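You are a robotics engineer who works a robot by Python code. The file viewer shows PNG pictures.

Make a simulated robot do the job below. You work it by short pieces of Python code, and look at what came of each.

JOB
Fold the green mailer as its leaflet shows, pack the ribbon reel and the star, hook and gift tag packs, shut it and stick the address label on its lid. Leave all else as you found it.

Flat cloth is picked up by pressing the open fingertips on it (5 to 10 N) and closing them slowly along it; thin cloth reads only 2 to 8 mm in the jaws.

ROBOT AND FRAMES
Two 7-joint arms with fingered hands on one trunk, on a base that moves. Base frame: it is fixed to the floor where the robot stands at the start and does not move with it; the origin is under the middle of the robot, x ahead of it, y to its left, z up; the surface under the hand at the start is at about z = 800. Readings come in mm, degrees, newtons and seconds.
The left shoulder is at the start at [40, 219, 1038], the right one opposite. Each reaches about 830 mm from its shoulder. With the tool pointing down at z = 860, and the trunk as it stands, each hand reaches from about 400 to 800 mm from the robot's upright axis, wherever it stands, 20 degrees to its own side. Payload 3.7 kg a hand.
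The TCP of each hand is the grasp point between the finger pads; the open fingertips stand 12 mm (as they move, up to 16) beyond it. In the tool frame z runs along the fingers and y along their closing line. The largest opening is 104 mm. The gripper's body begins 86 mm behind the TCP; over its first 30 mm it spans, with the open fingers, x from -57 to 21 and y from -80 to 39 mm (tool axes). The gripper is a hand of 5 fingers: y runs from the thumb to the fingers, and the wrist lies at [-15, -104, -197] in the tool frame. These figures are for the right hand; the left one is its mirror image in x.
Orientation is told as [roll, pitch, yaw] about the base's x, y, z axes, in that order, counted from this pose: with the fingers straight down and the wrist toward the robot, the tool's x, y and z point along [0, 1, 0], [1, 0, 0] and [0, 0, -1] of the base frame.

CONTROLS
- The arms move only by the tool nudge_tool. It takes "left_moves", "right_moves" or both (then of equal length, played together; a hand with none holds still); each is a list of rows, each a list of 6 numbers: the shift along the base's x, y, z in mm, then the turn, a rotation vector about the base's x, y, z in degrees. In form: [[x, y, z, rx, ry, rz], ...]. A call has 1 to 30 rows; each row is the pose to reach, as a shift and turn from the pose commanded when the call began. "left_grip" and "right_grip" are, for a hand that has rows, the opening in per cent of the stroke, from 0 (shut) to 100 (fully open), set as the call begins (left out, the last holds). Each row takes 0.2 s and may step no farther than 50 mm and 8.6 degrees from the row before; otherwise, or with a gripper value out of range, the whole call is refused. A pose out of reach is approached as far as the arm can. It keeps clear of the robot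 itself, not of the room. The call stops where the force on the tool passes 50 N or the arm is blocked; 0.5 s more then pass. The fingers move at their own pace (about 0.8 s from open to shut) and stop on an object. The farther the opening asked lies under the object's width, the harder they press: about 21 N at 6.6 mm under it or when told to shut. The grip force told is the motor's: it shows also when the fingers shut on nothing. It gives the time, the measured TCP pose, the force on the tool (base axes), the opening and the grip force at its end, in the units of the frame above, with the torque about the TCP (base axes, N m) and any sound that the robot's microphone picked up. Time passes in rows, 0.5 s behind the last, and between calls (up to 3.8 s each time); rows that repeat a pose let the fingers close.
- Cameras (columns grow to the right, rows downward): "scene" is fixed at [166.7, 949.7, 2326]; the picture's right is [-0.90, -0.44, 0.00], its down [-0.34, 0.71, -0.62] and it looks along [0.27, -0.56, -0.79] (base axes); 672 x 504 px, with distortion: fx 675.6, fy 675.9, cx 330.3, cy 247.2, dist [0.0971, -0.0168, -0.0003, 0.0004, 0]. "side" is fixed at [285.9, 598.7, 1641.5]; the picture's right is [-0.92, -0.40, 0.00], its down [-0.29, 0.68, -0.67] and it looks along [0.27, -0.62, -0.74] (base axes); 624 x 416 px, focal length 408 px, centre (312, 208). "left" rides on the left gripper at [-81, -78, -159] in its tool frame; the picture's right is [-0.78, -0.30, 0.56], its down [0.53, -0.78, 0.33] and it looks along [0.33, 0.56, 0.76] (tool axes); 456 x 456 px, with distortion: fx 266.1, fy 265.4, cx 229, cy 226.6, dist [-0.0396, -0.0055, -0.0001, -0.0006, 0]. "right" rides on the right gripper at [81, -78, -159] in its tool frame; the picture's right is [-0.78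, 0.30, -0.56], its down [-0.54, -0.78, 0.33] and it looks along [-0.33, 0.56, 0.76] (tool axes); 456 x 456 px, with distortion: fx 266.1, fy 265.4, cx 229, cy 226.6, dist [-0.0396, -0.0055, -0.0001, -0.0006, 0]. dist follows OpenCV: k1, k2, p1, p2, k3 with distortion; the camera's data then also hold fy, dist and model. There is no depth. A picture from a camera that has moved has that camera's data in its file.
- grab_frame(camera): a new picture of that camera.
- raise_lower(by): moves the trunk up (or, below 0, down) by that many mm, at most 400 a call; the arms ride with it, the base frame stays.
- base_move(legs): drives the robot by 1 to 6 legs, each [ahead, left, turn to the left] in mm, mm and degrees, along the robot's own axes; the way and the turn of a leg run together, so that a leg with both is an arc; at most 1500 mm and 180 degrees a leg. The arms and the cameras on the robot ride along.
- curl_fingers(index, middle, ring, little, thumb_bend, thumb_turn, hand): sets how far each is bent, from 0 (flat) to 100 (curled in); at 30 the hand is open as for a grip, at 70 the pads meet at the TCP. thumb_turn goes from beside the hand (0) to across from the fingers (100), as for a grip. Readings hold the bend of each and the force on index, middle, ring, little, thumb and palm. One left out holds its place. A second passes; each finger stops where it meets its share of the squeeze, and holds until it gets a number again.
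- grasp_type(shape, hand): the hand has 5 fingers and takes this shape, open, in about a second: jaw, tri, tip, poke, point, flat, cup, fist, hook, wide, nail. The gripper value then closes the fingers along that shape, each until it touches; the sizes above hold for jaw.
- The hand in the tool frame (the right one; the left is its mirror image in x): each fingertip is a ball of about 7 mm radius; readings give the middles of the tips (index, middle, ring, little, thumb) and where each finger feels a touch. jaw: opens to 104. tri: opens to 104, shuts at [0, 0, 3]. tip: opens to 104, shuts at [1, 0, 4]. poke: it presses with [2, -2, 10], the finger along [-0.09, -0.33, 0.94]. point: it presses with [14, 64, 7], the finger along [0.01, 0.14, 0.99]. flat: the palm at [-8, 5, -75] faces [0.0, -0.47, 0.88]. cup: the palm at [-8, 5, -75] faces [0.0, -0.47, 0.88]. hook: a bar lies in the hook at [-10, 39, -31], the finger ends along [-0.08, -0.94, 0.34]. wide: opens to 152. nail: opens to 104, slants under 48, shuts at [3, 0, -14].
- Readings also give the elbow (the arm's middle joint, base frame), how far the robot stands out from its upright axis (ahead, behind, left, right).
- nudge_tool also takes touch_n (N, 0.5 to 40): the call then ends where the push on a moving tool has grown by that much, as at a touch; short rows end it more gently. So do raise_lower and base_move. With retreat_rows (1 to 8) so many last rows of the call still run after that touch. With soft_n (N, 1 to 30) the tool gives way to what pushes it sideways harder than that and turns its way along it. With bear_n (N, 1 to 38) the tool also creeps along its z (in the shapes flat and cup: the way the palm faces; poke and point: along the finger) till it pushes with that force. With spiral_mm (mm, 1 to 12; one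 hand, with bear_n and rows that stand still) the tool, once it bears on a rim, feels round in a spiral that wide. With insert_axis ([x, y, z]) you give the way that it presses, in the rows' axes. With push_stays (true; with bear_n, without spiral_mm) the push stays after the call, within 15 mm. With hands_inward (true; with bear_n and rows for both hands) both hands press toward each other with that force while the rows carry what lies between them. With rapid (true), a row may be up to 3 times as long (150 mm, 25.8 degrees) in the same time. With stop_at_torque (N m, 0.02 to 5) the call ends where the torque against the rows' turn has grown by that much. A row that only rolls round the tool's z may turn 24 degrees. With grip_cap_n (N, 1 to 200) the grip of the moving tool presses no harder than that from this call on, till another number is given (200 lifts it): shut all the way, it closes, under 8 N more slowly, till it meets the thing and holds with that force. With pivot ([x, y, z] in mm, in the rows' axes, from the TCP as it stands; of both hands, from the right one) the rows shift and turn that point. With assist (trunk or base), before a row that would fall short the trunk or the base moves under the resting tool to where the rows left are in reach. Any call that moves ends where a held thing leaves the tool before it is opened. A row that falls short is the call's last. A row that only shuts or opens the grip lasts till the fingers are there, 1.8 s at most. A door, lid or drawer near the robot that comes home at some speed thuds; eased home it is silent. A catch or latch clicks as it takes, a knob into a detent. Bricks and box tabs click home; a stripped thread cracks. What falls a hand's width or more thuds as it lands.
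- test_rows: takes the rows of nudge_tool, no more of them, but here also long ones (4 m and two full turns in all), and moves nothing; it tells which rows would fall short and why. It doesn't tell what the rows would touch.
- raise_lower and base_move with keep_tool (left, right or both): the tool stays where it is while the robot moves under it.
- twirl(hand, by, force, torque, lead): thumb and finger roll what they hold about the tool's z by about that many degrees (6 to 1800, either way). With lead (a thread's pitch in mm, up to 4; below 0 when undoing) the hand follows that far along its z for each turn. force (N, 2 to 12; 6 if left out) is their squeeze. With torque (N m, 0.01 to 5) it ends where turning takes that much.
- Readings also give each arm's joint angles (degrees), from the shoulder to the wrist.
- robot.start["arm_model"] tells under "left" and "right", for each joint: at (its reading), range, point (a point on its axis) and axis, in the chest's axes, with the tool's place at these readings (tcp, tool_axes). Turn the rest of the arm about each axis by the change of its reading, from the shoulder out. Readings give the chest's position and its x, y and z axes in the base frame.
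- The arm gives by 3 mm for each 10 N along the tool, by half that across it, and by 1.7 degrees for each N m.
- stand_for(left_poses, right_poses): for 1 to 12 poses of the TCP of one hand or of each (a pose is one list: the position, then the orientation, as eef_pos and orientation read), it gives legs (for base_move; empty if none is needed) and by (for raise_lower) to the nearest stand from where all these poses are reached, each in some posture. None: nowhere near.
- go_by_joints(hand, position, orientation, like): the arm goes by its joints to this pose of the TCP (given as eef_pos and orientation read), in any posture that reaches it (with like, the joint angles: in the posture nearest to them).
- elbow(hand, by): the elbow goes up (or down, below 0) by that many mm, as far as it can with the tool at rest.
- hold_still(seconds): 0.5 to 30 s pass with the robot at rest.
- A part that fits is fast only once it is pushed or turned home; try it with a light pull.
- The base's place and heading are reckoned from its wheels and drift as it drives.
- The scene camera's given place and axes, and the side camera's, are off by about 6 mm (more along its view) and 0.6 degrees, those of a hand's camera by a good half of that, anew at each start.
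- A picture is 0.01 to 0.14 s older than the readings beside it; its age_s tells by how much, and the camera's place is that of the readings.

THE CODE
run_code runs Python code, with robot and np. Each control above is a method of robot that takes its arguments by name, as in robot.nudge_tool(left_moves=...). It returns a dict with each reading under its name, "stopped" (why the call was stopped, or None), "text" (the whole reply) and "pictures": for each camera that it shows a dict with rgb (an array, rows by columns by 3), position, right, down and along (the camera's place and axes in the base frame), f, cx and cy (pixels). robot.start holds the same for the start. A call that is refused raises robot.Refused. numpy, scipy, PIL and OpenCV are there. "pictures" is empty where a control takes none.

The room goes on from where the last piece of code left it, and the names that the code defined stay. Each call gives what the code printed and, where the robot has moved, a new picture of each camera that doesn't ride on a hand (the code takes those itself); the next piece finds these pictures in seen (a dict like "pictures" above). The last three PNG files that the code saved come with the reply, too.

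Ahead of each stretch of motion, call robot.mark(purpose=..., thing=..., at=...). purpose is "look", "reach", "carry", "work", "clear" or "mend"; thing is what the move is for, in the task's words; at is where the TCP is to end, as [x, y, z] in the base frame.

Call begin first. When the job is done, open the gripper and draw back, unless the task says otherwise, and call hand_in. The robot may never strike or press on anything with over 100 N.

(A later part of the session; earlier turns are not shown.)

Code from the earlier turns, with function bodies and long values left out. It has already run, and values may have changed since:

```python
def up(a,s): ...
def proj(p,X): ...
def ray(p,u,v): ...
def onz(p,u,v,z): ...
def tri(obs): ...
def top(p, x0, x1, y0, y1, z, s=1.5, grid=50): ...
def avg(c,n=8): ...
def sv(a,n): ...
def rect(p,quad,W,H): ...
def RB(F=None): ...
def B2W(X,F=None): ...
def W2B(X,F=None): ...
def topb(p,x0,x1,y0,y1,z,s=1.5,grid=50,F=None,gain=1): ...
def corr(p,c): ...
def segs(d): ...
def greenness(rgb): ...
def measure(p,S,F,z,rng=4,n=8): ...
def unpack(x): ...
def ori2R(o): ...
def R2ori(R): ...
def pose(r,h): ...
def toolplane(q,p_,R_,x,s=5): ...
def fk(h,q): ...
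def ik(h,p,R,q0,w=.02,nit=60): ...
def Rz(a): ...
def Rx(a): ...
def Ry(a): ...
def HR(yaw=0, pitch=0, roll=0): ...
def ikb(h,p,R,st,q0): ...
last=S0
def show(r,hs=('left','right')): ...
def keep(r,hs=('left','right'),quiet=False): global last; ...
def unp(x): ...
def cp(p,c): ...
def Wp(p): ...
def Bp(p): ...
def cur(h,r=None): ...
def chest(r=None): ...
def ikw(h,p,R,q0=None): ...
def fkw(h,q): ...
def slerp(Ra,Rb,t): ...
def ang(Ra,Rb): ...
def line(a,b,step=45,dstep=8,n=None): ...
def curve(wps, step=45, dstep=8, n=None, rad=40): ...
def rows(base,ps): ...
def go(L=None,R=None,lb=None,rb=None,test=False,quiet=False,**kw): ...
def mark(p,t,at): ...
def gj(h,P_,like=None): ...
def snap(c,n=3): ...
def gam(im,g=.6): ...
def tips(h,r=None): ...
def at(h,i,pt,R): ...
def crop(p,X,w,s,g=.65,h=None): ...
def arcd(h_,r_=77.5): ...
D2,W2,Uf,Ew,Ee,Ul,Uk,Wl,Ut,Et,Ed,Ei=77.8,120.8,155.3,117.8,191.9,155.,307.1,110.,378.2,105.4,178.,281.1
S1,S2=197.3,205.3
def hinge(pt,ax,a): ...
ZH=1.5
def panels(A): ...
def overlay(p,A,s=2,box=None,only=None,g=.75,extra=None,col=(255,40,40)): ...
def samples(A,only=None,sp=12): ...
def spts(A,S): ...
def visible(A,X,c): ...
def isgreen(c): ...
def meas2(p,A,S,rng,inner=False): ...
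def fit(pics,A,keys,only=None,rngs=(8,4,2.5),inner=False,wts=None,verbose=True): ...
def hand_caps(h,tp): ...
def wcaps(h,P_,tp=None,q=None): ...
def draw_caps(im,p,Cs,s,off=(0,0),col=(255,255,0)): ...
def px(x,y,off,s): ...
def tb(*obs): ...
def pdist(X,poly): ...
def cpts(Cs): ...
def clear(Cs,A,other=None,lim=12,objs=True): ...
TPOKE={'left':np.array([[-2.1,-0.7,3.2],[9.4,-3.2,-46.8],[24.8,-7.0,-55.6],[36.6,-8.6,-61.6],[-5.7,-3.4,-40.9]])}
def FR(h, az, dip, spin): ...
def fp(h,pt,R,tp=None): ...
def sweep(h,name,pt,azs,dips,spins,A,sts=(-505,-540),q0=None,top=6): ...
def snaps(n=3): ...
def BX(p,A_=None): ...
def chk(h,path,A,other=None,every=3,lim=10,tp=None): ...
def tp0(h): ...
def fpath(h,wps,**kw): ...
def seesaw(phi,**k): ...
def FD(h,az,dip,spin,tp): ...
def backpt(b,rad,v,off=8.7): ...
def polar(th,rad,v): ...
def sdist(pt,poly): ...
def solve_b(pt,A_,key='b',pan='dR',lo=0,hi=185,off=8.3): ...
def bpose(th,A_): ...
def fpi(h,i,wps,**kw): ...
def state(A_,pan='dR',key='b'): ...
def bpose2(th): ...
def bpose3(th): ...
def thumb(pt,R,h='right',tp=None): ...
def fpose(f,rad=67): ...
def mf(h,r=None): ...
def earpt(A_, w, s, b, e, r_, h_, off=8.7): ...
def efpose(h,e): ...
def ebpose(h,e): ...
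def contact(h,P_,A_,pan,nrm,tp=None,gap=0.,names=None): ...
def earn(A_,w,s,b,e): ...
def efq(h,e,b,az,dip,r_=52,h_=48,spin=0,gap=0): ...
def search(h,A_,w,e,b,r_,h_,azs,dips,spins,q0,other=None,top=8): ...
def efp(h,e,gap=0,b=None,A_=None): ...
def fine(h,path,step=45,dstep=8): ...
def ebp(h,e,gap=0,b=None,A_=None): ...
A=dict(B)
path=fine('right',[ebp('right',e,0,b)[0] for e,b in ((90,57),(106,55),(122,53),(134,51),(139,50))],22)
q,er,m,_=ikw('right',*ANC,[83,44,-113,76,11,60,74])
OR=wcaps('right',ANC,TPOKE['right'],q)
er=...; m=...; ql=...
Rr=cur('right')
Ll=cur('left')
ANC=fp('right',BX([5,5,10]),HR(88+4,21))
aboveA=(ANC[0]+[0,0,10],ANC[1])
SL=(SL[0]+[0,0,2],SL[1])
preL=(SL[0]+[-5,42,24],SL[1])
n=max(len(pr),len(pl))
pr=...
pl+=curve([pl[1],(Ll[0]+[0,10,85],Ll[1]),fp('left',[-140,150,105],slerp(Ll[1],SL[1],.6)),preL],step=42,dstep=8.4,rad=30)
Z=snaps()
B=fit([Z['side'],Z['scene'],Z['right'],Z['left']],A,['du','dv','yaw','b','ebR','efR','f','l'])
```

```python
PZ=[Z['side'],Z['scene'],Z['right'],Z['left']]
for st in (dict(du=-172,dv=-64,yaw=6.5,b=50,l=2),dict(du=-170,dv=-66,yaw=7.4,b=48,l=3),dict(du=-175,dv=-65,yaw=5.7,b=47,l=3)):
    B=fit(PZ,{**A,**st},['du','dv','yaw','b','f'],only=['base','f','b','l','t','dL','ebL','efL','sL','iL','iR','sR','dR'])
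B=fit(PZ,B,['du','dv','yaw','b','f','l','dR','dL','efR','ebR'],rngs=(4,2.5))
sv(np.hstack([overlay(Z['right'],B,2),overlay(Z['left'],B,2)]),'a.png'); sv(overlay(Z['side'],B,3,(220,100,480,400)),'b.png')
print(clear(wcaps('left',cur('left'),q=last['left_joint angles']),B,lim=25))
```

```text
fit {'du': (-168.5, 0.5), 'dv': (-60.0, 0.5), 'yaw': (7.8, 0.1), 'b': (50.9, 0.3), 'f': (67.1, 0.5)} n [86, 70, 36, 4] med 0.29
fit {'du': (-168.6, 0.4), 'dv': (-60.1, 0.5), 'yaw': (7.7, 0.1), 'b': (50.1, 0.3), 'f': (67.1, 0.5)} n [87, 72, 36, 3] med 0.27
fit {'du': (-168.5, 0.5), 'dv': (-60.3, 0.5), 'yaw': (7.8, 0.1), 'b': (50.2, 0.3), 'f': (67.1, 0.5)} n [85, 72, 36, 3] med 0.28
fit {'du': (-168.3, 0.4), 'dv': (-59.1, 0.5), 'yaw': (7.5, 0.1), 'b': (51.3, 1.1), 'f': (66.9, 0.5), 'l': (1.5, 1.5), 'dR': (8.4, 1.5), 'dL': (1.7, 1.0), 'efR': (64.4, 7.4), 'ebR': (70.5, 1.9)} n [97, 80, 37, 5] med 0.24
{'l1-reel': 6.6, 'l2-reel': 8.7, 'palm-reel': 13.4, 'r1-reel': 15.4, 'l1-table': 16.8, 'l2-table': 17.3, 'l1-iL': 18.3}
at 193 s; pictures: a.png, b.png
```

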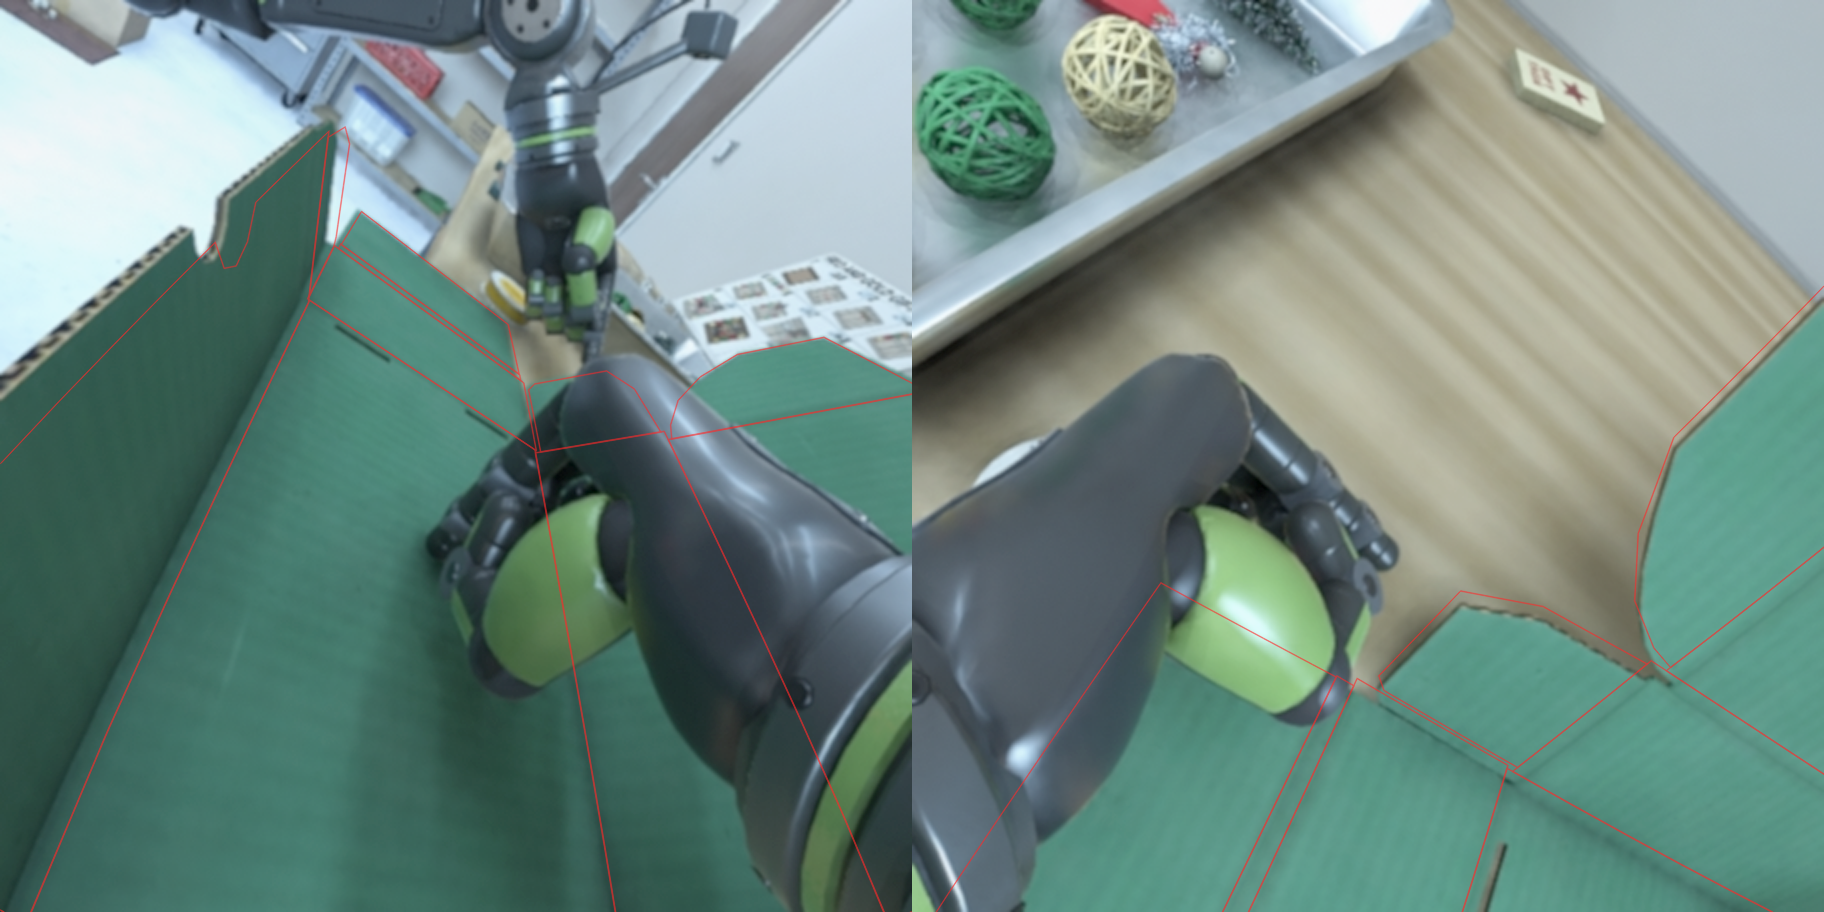

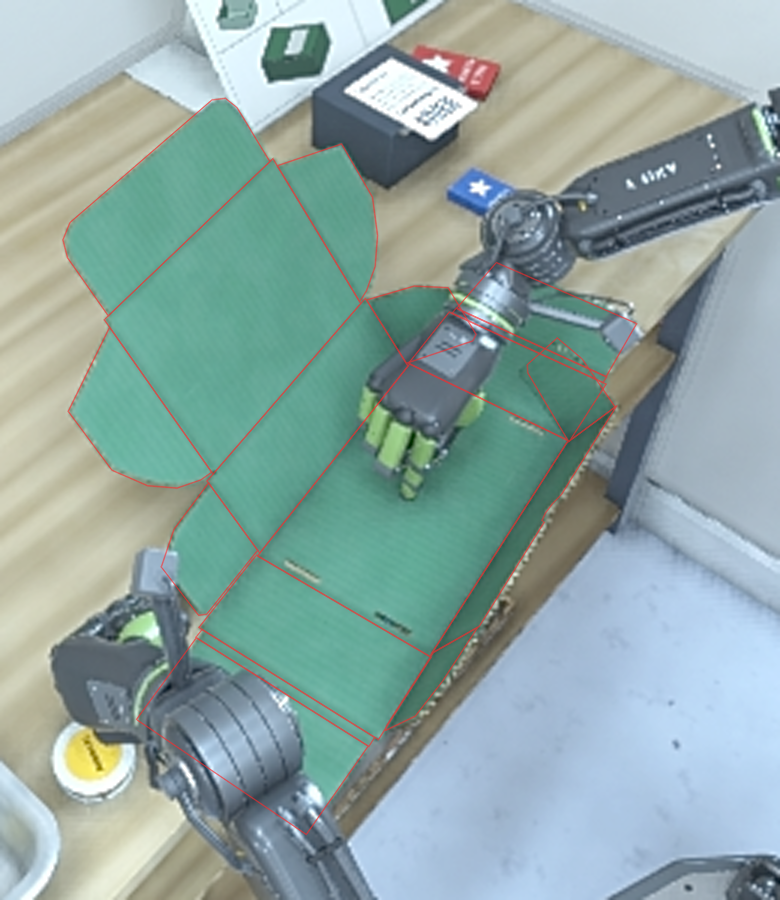

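```python
A.update(du=-169.3,dv=-62,yaw=7.5,b=51,f=66,l=2,dR=9,dL=1,efR=68,ebR=70)
def ebq(h,e,b,r_,h_,gap=0,dip=32,az=86,spin=125):
    s=1 if h=='left' else -1
    return fp(h,earpt(A,'b',s,b,e,r_,h_,8.5+gap),FR(h,A['yaw']-s*az,dip,-s*spin))
KB=[(0,51,58,50,8,35),(0,55,58,48,0,34),(12,64,58,43,0,32),(28,65,57,41,0,31),(44,64,57,39,0,31),(60,62,56,37,0,31),(76,61,56,35,0,32),(92,60,55,33,0,33),(108,58,55,31,0,34),(122,56,55,30,0,36),(136,54,55,29,0,38)]
ql=last['left_joint angles']; OR=wcaps('right',cur('right'),q=last['right_joint angles'])
for e,b,r_,h_,g,dp in KB:
    P_=ebq('left',e,b,r_,h_,g,dp); ql,er,m,_=ikw('left',*P_,ql)
    print('b',e,round(b),P_[0].round(),'e%.0f m%.0f'%(er,m),ql.round(),clear(wcaps('left',P_,q=ql),{**A,'b':b,'ebL':e},OR,lim=9))
def efq2(h,e,b,r_,h_,gap,az,dip,spin):
    s=1 if h=='left' else -1
    return fp(h,earpt(A,'f',s,b,e,r_,h_,8.5+gap),FR(h,A['yaw']-s*az,dip,-s*spin))
KF=[(0,66,59,33,12,30,42,35),(0,72,59,33,0,30,44,35),(12,82,59,33,0,35,48,33),(26,83,58,32,0,41,50,30),(42,83,58,31,0,48,52,28),(58,82,57,30,0,56,53,25),(74,82,56,28,0,64,54,22),(90,81,56,26,0,72,55,20),(105,80,56,25,0,82,55,20),(120,79,56,24,0,92,55,20),(135,78,56,24,0,103,55,20)]
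for k in KF:
    P_=efq2('left',*k); ql,er,m,_=ikw('left',*P_,ql)
    print('f',k[:2],P_[0].round(),'e%.0f m%.0f'%(er,m),ql.round(),clear(wcaps('left',P_,q=ql),{**A,'f':k[1],'efL':k[0],'ebL':70,'b':56},OR,lim=9))
```

```text
b 0 51 [-74. 131.  30.] e0 m43 [ 30.  23. -18.  98.  18. -72.  93.] {'m2-ebL': 2.1, 'm3-ebL': 3.1, 'i2-ebL': 4.8, 't2-ebL': 5.7, 'i3-ebL': 6.8, 't3-ebL': 7.2}
b 0 55 [-83. 130.  36.] e0 m42 [ 28.  23. -18. 101.  19. -73.  94.] {'i2-ebL': -2.0, 'i3-ebL': -0.5, 'm2-ebL': 6.3, 'm3-ebL': 7.3}
b 12 64 [-102.  128.   42.] e0 m38 [ 25.  24. -16. 106.  20. -74.  96.] {'i3-ebL': 1.6, 'i2-ebL': 3.4, 'm2-ebL': 6.1, 'm3-ebL': 7.1}
b 28 65 [-117.  122.   47.] e0 m34 [ 23.  24. -16. 110.  20. -75.  97.] {'i3-ebL': 1.5, 't2-ebL': 5.2, 't3-ebL': 5.4, 'm2-ebL': 7.7, 'i2-ebL': 7.8, 'm3-ebL': 8.7}
b 44 64 [-129.  113.   51.] e0 m31 [ 23.  24. -16. 113.  19. -77.  99.] {'i3-ebL': 1.3, 't2-ebL': 2.2, 't3-ebL': 4.0}
b 60 62 [-136.  100.   55.] e0 m29 [ 23.  23. -17. 115.  17. -79. 100.] {'i3-ebL': 1.1, 't2-ebL': 1.7, 't3-ebL': 3.5}
b 76 61 [-141.   86.   58.] e0 m28 [ 23.  21. -19. 116.  14. -82. 101.] {'i3-ebL': 0.8, 't2-ebL': 4.9, 't3-ebL': 6.7}
b 92 60 [-142.   71.   58.] e0 m28 [ 24.  19. -21. 116.  11. -84. 101.] {'i3-ebL': 0.4}
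b 108 58 [-139.   55.   57.] e0 m29 [ 26.  17. -23. 115.   9. -85. 101.] {'i3-ebL': 0.1}
b 122 56 [-132.   43.   55.] e0 m29 [ 27.  15. -25. 113.   6. -86. 101.] {'i3-ebL': -0.2}
b 136 54 [-124.   32.   51.] e0 m29 [ 29.  13. -27. 110.   4. -86. 101.] {'i3-ebL': -0.4}
f (0, 66) [-304.  102.   24.] e0 m17 [-13.  41. -46. 127. -87. -60. 128.] {}
f (0, 72) [-290.  104.   31.] e0 m16 [-14.  39. -41. 128. -81. -55. 122.] {'i3-efL': -0.9, 'i2-efL': 0.3, 'm1-efL': 8.1, 'm2-efL': 8.2}
f (12, 82) [-272.  107.   36.] e0 m14 [-17.  38. -29. 130. -70. -39. 114.] {'i3-efL': -0.8, 'i2-efL': 2.9}
f (26, 83) [-257.  105.   37.] e0 m16 [-19.  32. -16. 128. -54. -18.  97.] {'i3-efL': -0.8, 'i2-efL': 3.4}
f (42, 83) [-241.  100.   38.] e0 m20 [-14.  37. -15. 124. -34. -11.  84.] {'i3-efL': -0.8, 'i2-efL': 3.6}
f (58, 82) [-228.   90.   39.] e0 m25 [ -5.  45. -20. 119. -20.  -2.  77.] {'i3-efL': -0.8, 'i2-efL': 3.7}
f (74, 82) [-218.   78.   38.] e0 m32 [  7.  52. -31. 112. -10.   8.  73.] {'i3-efL': -0.8, 'i2-efL': 4.1}
f (90, 81) [-211.   63.   38.] e0 m39 [ 22.  56. -46. 105.  -5.  17.  73.] {'i3-efL': -0.8, 'i2-efL': 4.3}
f (105, 80) [-209.   48.   38.] e0 m47 [ 35.  55. -59.  97.  -5.  28.  77.] {'i3-efL': -0.7, 'i2-efL': 5.0}
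f (120, 79) [-210.   33.   37.] e0 m55 [ 44.  51. -66.  89.  -9.  40.  82.] {'i3-efL': -0.7, 'i2-efL': 5.8, 'l2-ebL': 6.7, 'l1-ebL': 8.7, 'l3-ebL': 8.7}
f (135, 78) [-216.   19.   36.] e0 m62 [ 50.  46. -69.  79. -13.  53.  86.] {'i3-efL': -0.6, 'i2-efL': 6.6, 'palm-ebL': 7.3}
at 193 s; pictures: none, as the robot has not moved
```

```python
KF[-3:]=[(105,80,56,26,0,78,55,20),(120,79,56,26,0,84,56,20),(135,78,56,26,0,90,57,20)]
p1=fine('left',[ebq('left',*k) for k in KB],24)
t=go(L=p1,test=True);print(len(p1),t[:200])
if 'fall short' not in t:
    mark('work','back left ear of the mailer',p1[-1][0])
    go(L=p1)
    Z=snaps(); PZ=[Z['side'],Z['scene'],Z['right'],Z['left']]
    B=fit(PZ,{**A,'b':54,'ebL':134},['du','dv','yaw','b','ebL'])
    sv(np.hstack([overlay(Z['right'],B,2),overlay(Z['left'],B,2)]),'a.png'); sv(overlay(Z['side'],B,3,(220,100,480,400)),'b.png')
    E=cur('left'); S=efq2('left',*KF[0])
    p2=curve([E,(E[0]+[-25,10,50],E[1]),fp('left',[-215,135,118],slerp(E[1],S[1],.5)),fp('left',[-312,140,85],slerp(E[1],S[1],.85)),(S[0]+[-8,4,8],S[1]),S],step=35,dstep=8.2,rad=30)
    chk('left',p2,{**A,'b':55,'ebL':70},other=[cur('right')],every=1,lim=10); print(go(L=p2,test=True)[:300])
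```

```text
13 every row is in reach
left fingertips at the last pose, as now bent (base frame): [[489.0, 95.0, 852.0], [468.0, 134.0, 878.0], [455.0, 147.0, 872.0], [446.0, 158.0, 868.0], [477.0, 123.0, 884.0]]
t 197.1 stopped: None
 l: p [-122.1   32.7   52.9] ypr [ 48.9 -12.8 -47.3] F [0.7 0.2 1.4] T [-0.    0.01  0.02] poke w 0.0 ff [0.7, 0.0, 0.0, 0.1, 0.0, 0.0] q [29, 12, -27, 110, 4, -87, 100]
 r: p [-162.1  -57.2   11.4] ypr [91.8 21.9 -0.1] F [-2.2 -2.1 14. ] T [0.06 0.06 0.02] poke w 0.3 ff [13.9, 0.1, 0.1, 0.0, 0.0, 0.1] q [94, 21, -126, 68, 3, 44, 78]
  | left joints allow a turn about the tool's z of: [360.0, -80.0]
fit {'du': (-168.3, 0.3), 'dv': (-60.5, 0.2), 'yaw': (7.7, 0.1), 'b': (53.6, 0.2), 'ebL': (139.0, 9.5)} n [108, 103, 39, 25] med 0.25
l 0 [-137.   39.   82.] e0 m23 [32, 15, -28, 115, 7, -92, 102] {'m1-ebL': -4.3, 'm2-ebL': -2.7, 'r1-ebL': 1.8, 'r2-ebL': 2.3}
l 1 [-155.   54.  103.] e0 m20 [31, 18, -27, 121, 6, -95, 101] {}
l 2 [-172.   77.  109.] e0 m16 [24, 18, -23, 128, 0, -92, 93] {}
l 3 [-188.   99.  112.] e0 m11 [17, 16, -18, 133, -6, -86, 84] {}
l 4 [-205.  120.  116.] e0 m6 [9, 18, -14, 138, -8, -79, 78] {}
l 5 [-226.  135.  114.] e0 m2 [0, 20, -12, 142, -13, -69, 76] {}
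l 6 [-256.  140.  106.] e14 m1 [-11, 22, -12, 143, -22, -57, 78] {}
l 7 [-287.  142.   95.] e23 m1 [-23, 22, -12, 143, -36, -43, 84] {}
l 8 [-310.  136.   77.] e0 m2 [-34, 17, -11, 142, -57, -28, 94] {}
l 9 [-313.  118.   50.] e0 m9 [-31, 26, -21, 135, -85, -36, 120] {}
l 10 [-304.  102.   24.] e0 m17 [-16, 39, -42, 127, -88, -56, 128] {}
left hand would fall short: row 7, 8, 9 (row 7: joint 4 at its end (1 is at the shoulder); short by 15.0 mm and 3.0 degrees; another posture of the arm reaches the last pose; with assist the robot looks for a place from which the rows are in reach)
left fingertips at the last pose, as now bent (base
at 197 s; pictures: scene, side, a.png, b.png
```

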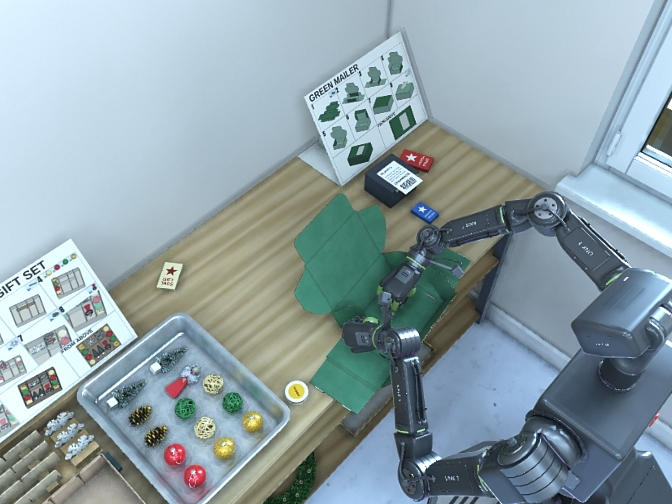

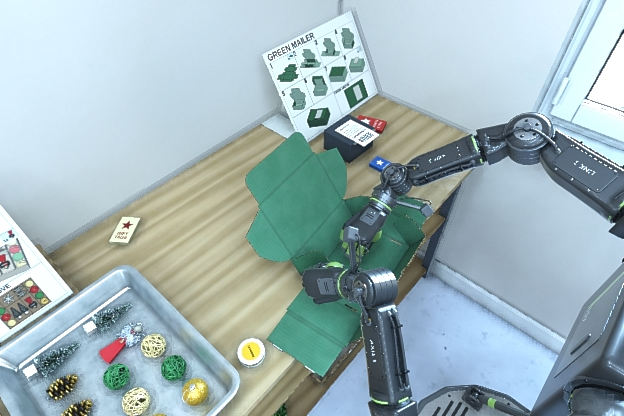

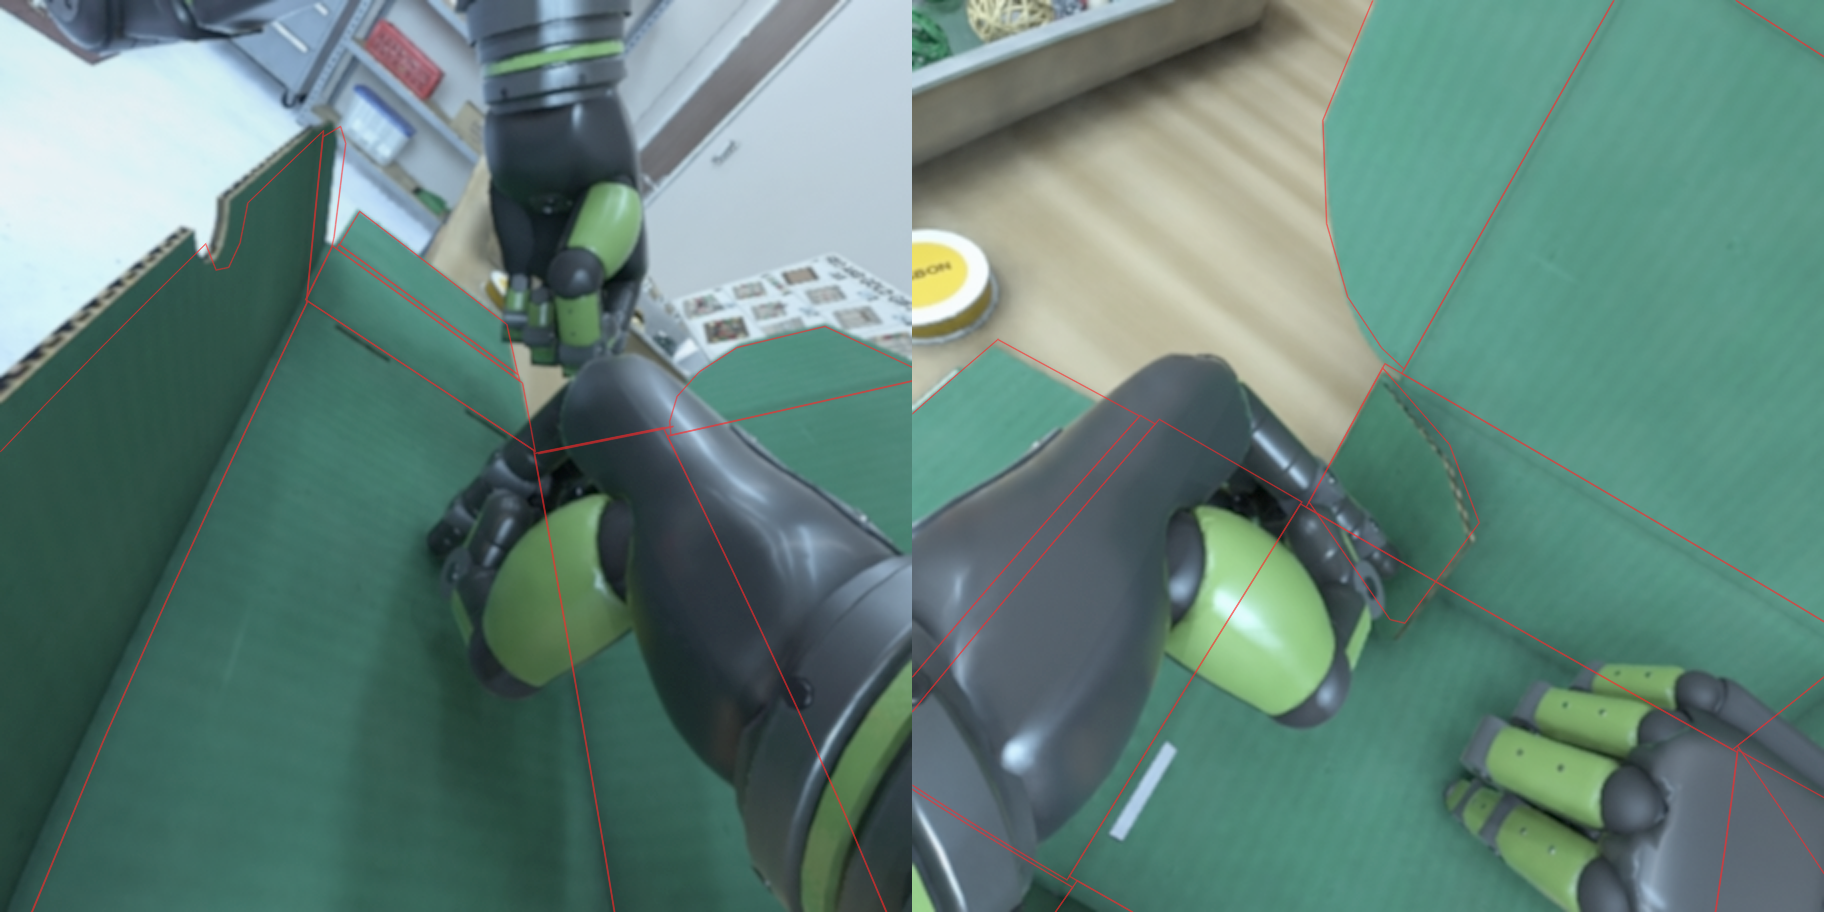

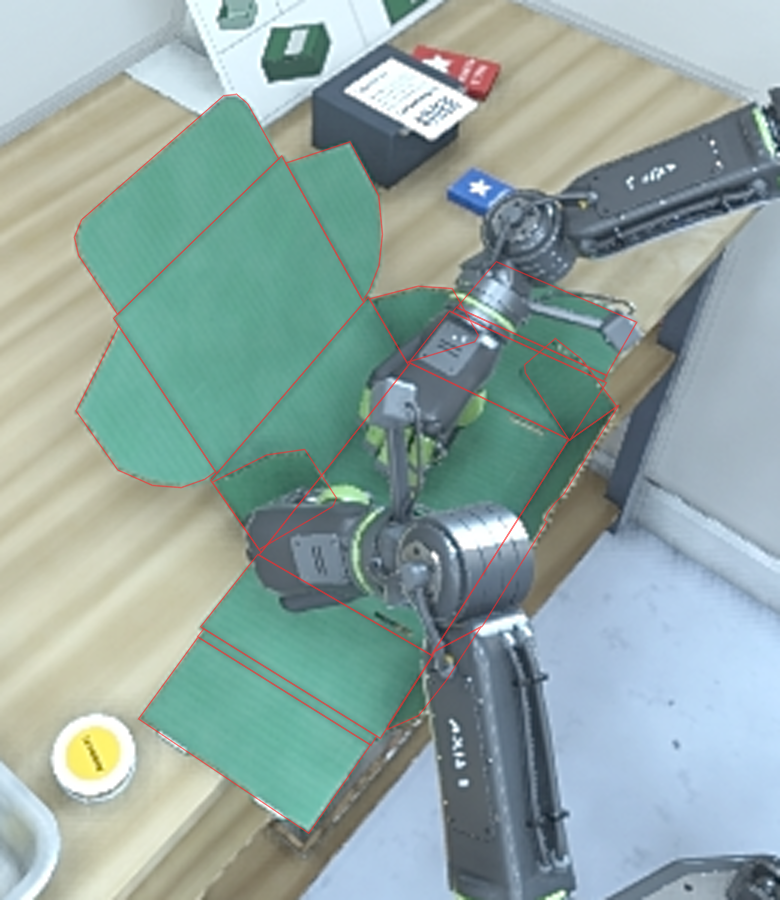

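```python
p2=curve([E,(E[0]+[-22,10,52],E[1]),fp('left',[-200,140,92],slerp(E[1],S[1],.55)),fp('left',[-265,160,55],slerp(E[1],S[1],.9)),fp('left',[-312,150,40],S[1]),(S[0]+[-8,4,4],S[1]),S],step=36,dstep=8.2,rad=30)
chk('left',p2,{**A,'b':55,'ebL':70},other=[cur('right')],every=1,lim=10)
p3=[];a=S
for k in KF[1:]:
    b_=efq2('left',*k); p3+=line(a,b_,24,8.2); a=b_
t=go(L=p2+p3,test=True);print(len(p2),len(p3),t[:300])
if 'fall short' not in t:
    mark('reach','front left ear of the mailer',S[0])
    go(L=p2)
    Z=snaps(); PZ=[Z['side'],Z['scene'],Z['right'],Z['left']]
    B=fit(PZ,{**A,'b':55,'ebL':70},['du','dv','yaw','b','ebL','f'])
    sv(np.hstack([overlay(Z['right'],B,2),overlay(Z['left'],B,2)]),'a.png')
```

```text
l 0 [-135.   39.   83.] e0 m23 [32, 15, -28, 114, 7, -92, 103] {'m1-ebL': -4.6, 'm2-ebL': -2.7, 'r1-ebL': 1.4, 'r2-ebL': 1.9}
l 1 [-152.   57.  102.] e0 m21 [30, 18, -27, 121, 5, -94, 100] {}
l 2 [-165.   78.  101.] e0 m18 [23, 17, -22, 126, -2, -89, 91] {}
l 3 [-177.   99.   98.] e0 m14 [15, 16, -18, 130, -7, -81, 84] {}
l 4 [-189.  120.   95.] e0 m11 [8, 18, -15, 133, -10, -72, 80] {}
l 5 [-203.  137.   91.] e0 m9 [0, 20, -13, 135, -14, -62, 78] {}
l 6 [-222.  149.   82.] e0 m8 [-9, 21, -11, 136, -22, -50, 79] {}
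l 7 [-243.  155.   70.] e0 m9 [-18, 20, -8, 135, -32, -36, 82] {}
l 8 [-268.  160.   57.] e0 m11 [-27, 13, -3, 133, -45, -19, 86] {}
l 9 [-299.  155.   46.] e0 m12 [-34, -1, 4, 132, -46, 0, 77] {}
l 10 [-313.  130.   35.] e0 m14 [-38, -6, 1, 130, -23, 8, 47] {}
l 11 [-304.  102.   24.] e0 m15 [-36, -8, -4, 127, -2, 9, 21] {}
12 15 every row is in reach
left fingertips at the last pose, as now bent (base frame): [[389.0, 115.0, 835.0], [405.0, 155.0, 861.0], [422.0, 164.0, 859.0], [435.0, 171.0, 860.0], [391.0, 150.0, 861.0]]
t 200.8 stopped: None
 l: p [-303.5  100.9   24.2] ypr [ 40.9  52.7 -49.6] F [-0.6  0.  -0.4] T [-0.02 -0.01 -0.01] poke w 0.0 ff [0.1, 0.1, 0.0, 0.0, 0.1, 0.0] q [-23, 31, -32, 127, -92, -46, 126]
 r: p [-160.7  -55.8   10.4] ypr [91.8 21.9 -0.2] F [-0.6 -1.  13.2] T [0.07 0.08 0.01] poke w 0.3 ff [13.5, 0.0, 0.1, 0.0, 0.1, 0.0] q [93, 21, -126, 67, 3, 44, 78]
  | left joints allow a turn about the tool's z of: [280.0, -70.0]
fit {'du': (-168.5, 0.3), 'dv': (-60.0, 0.2), 'yaw': (7.6, 0.1), 'b': (53.0, 0.1), 'ebL': (60.1, 0.5), 'f': (67.0, 0.4)} n [129, 111, 34, 46] med 0.23
at 201 s; pictures: scene, side, a.png
```

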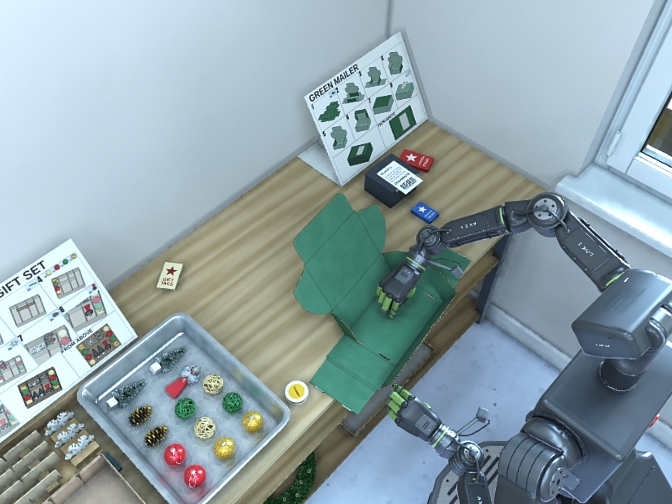

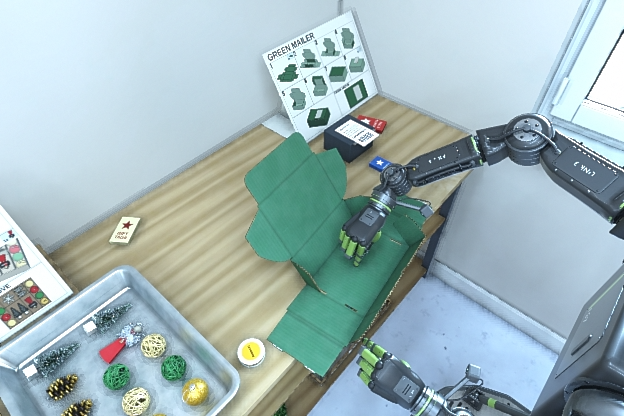

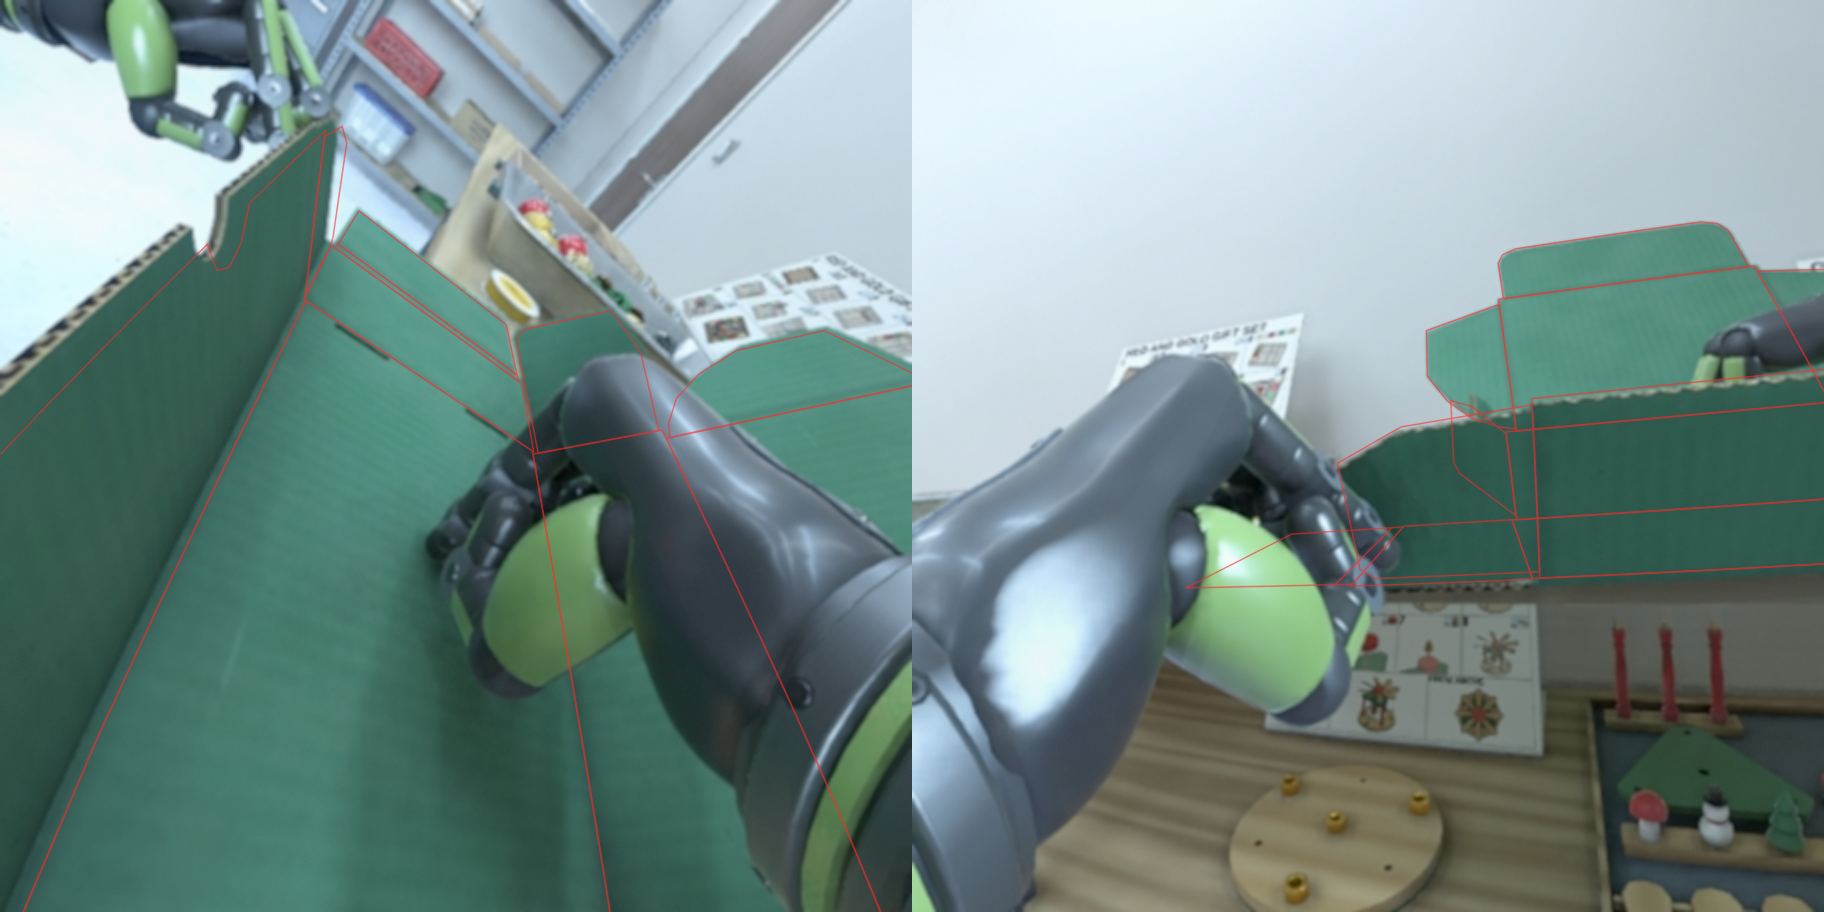

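```python
A.update(du=-169,dv=-61,b=53,ebL=60,f=67)
p3=fine('left',[efq2('left',*k) for k in KF[1:7]],24,8.2)
mark('work','front left ear of the mailer',p3[-1][0])
go(L=p3)
Z=snaps(); PZ=[Z['side'],Z['scene'],Z['right'],Z['left']]
B=fit(PZ,{**A,'f':80,'efL':72},['du','dv','yaw','efL','f'])
sv(np.hstack([overlay(Z['right'],B,2),overlay(Z['left'],B,2)]),'a.png')
```

```text
t 203.4 stopped: None
 l: p [-218.3   79.6   37.6] ypr [-22.   51.  -26.4] F [ 0.1  1.  -0.1] T [ 0.02 -0.03 -0.01] poke w 0.0 ff [0.7, 0.0, 0.0, 0.0, 0.0, 0.1] q [0, 42, -17, 112, -65, 16, 122]
 r: p [-161.7  -56.6   11. ] ypr [91.8 21.8 -0.1] F [-2.2 -2.8 13.2] T [0.09 0.07 0.  ] poke w 0.3 ff [13.7, 0.0, 0.0, 0.0, 0.0, 0.0] q [94, 21, -126, 67, 3, 44, 78]
  | left joints allow a turn about the tool's z of: [260.0, -170.0]
fit {'du': (-168.4, 0.2), 'dv': (-60.0, 0.2), 'yaw': (7.6, 0.1), 'efL': (71.9, 1.4), 'f': (81.4, 0.2)} n [121, 120, 41, 59] med 0.25
at 203 s; pictures: scene, side, a.png
```

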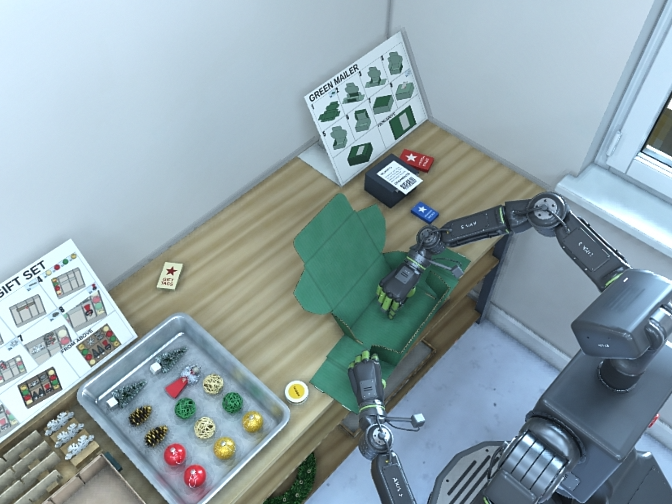

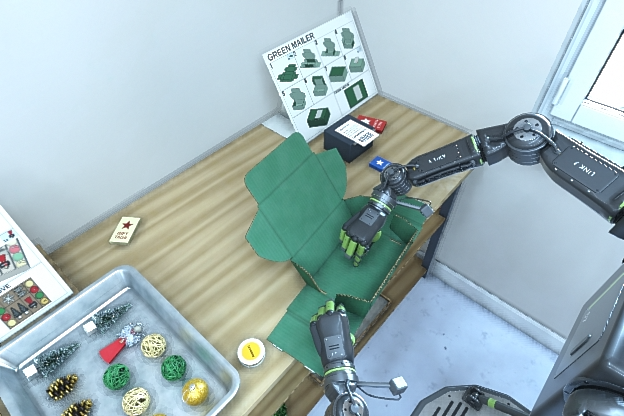

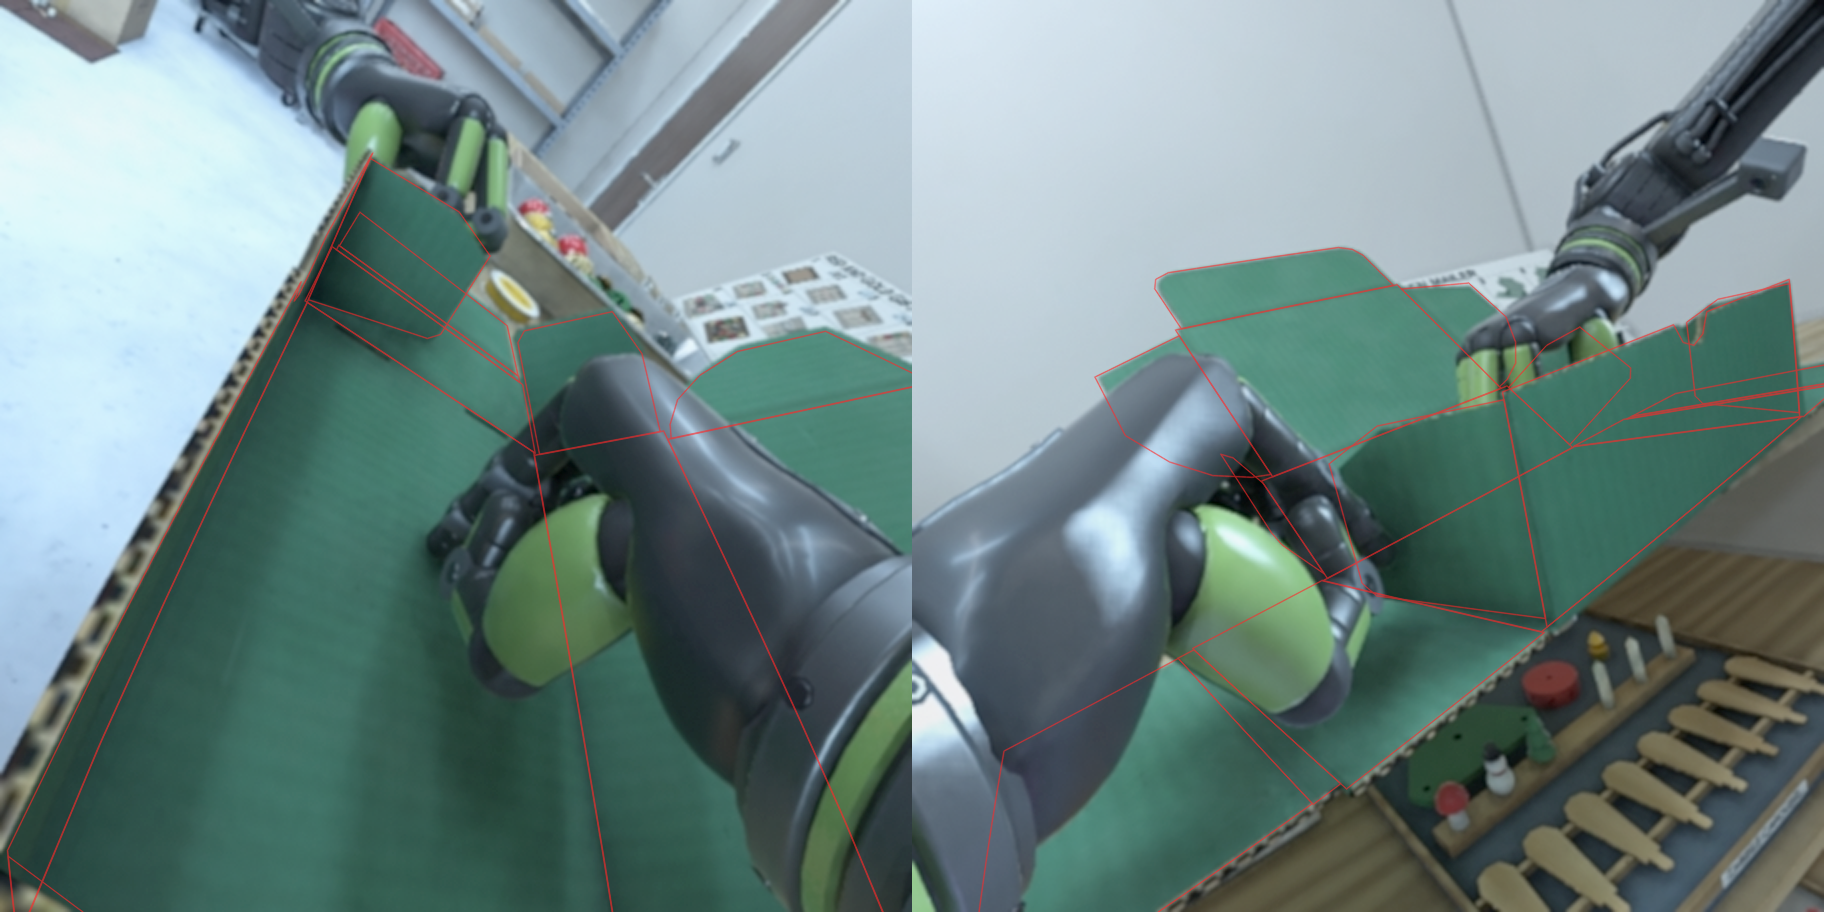

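```python
A.update(f=81,efL=70)
def flapT(s,sd,p=0,i=0):
    Ts=hinge((0,s*W2,ZH),(s,0,0),sd);Tp=Ts@hinge((0,s*S1,ZH),(s,0,0),p);return Ts,Tp,Tp@hinge((0,s*S2,ZH),(s,0,0),i)
def flappt(s,sd,p,i,ub,vb,off=8.5,A_=None):
    T=flapT(s,sd,p,i)[2 if vb>S2 else 0]; return BX((T@np.array([ub,s*vb,ZH-off,1]))[:3],A_)
def t1(h,sd,p,ub,vb,gap,az,dip,spin):
    s=1 if h=='left' else -1
    return fp(h,flappt(s,sd,p,0,ub,vb,8.5+gap),FR(h,A['yaw']-s*az,dip,-s*spin))
KT=[(0,0,-98,258,9,38,0,85),(0,0,-56,258,9,38,0,85),(0,0,-56,258,0,38,0,85),(15,2,-56,258,0,40,2,82),(30,3,-55,259,0,43,5,78),(45,3,-54,260,0,46,8,74),(60,3,-52,260,0,50,12,70),(75,3,-50,261,0,54,17,64),(90,3,-48,262,0,58,23,58),(93,15,-46,263,0,62,30,50),(93,30,-44,264,0,66,38,42),(93,45,-42,264,0,70,46,34),(93,60,-40,264,0,74,54,26),(93,72,-40,264,0,78,61,20)]
ql=last['left_joint angles']; OR=wcaps('right',cur('right'),q=last['right_joint angles'])
for k in KT:
    P_=t1('left',*k); ql,er,m,_=ikw('left',*P_,ql)
    print(k[:2],P_[0].round(),'e%.0f m%.0f'%(er,m),ql.round(),clear(wcaps('left',P_,q=ql),{**A,'sL':k[0],'pL':k[1],'efL':max(70,k[0]),'ebL':max(60,k[0])},OR,lim=12))
for k in KT[-3:]: print(clear(OR,{**A,'sL':k[0],'pL':k[1]},lim=25))
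```

```text
(0, 0) [-303.  183.  -18.] e0 m26 [-30.   3. -10. 110.  62.  41.  27.] {}
(0, 0) [-261.  189.  -18.] e0 m38 [-19.  16. -20. 106.  80.  52.  17.] {'i2-iL': 6.5, 'i3-iL': 7.8, 'i1-iL': 11.5}
(0, 0) [-261.  189.   -9.] e0 m36 [-18.  19. -23. 108.  84.  55.  15.] {'i2-iL': -2.5, 'i3-iL': -1.2, 'i1-iL': 6.4, 't2-iL': 7.1, 't3-iL': 8.9}
(15, 2) [-260.  186.   29.] e0 m28 [-19.  22. -23. 116.  89.  53.   6.] {'i3-iL': 0.1, 'i2-iL': 1.7, 't2-iL': 6.4, 't3-iL': 8.2, 'i1-iL': 10.5}
(30, 3) [-258.  175.   64.] e0 m22 [-19.  25. -22. 122.  93.  50.  -4.] {'i3-iL': 0.5, 'i2-iL': 5.0, 't2-iL': 5.7, 't3-iL': 7.5}
(45, 3) [-254.  156.   95.] e0 m17 [-16.  27. -24. 127.  98.  48. -14.] {'i3-iL': 0.8, 't2-iL': 5.3, 't3-iL': 7.1, 'i2-iL': 8.1}
(60, 3) [-248.  128.  118.] e0 m14 [-12.  30. -27. 130. 105.  47. -25.] {'i3-iL': 0.9, 't2-iL': 4.9, 't3-iL': 6.7, 'i2-iL': 10.8}
(75, 3) [-242.   96.  135.] e0 m12 [ -6.  35. -32. 132. 111.  46. -33.] {'i3-iL': 0.9, 't2-iL': 5.4, 't3-iL': 7.2}
(90, 3) [-235.   61.  142.] e0 m12 [  4.  40. -40. 132. 117.  47. -41.] {'i3-iL': 0.9, 't2-iL': 6.7, 't3-iL': 8.5}
(93, 15) [-229.   40.  143.] e0 m13 [ 17.  49. -51. 131. 121.  45. -41.] {'i3-iL': 0.8, 't2-iL': 8.8, 't3-iL': 10.6}
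(93, 30) [-225.   24.  139.] e0 m15 [ 35.  57. -66. 129. 124.  40. -39.] {'i3-iL': 0.7, 't2-iL': 11.1}
(93, 45) [-220.   10.  130.] e0 m19 [ 51.  60. -80. 125. 123.  31. -36.] {'i3-iL': 0.7}
(93, 60) [-216.   -2.  117.] e0 m25 [ 62.  60. -86. 119. 115.  17. -29.] {'i3-iL': 0.8, 't2-iL': 11.5}
(93, 72) [-215.   -9.  105.] e0 m30 [ 36.  50. -48. 114.  93. -17. -20.] {'i3-iL': 1.0, 't2-iL': 10.2}
{'i3-base': -1.2, 'i3-table': 1.5, 't2-base': 14.3, 'i2-base': 14.7, 't3-base': 16.1, 't2-table': 17.0, 'i2-table': 17.4}
{'i3-base': -1.2, 'i3-table': 1.5, 't2-base': 14.3, 'i2-base': 14.7, 't3-base': 16.1, 't2-table': 17.0, 'i2-table': 17.4}
{'i3-base': -1.2, 'i3-table': 1.5, 't2-base': 14.3, 'i2-base': 14.7, 't3-base': 16.1, 't2-table': 17.0, 'i2-table': 17.4}
at 203 s; pictures: none, as the robot has not moved
```

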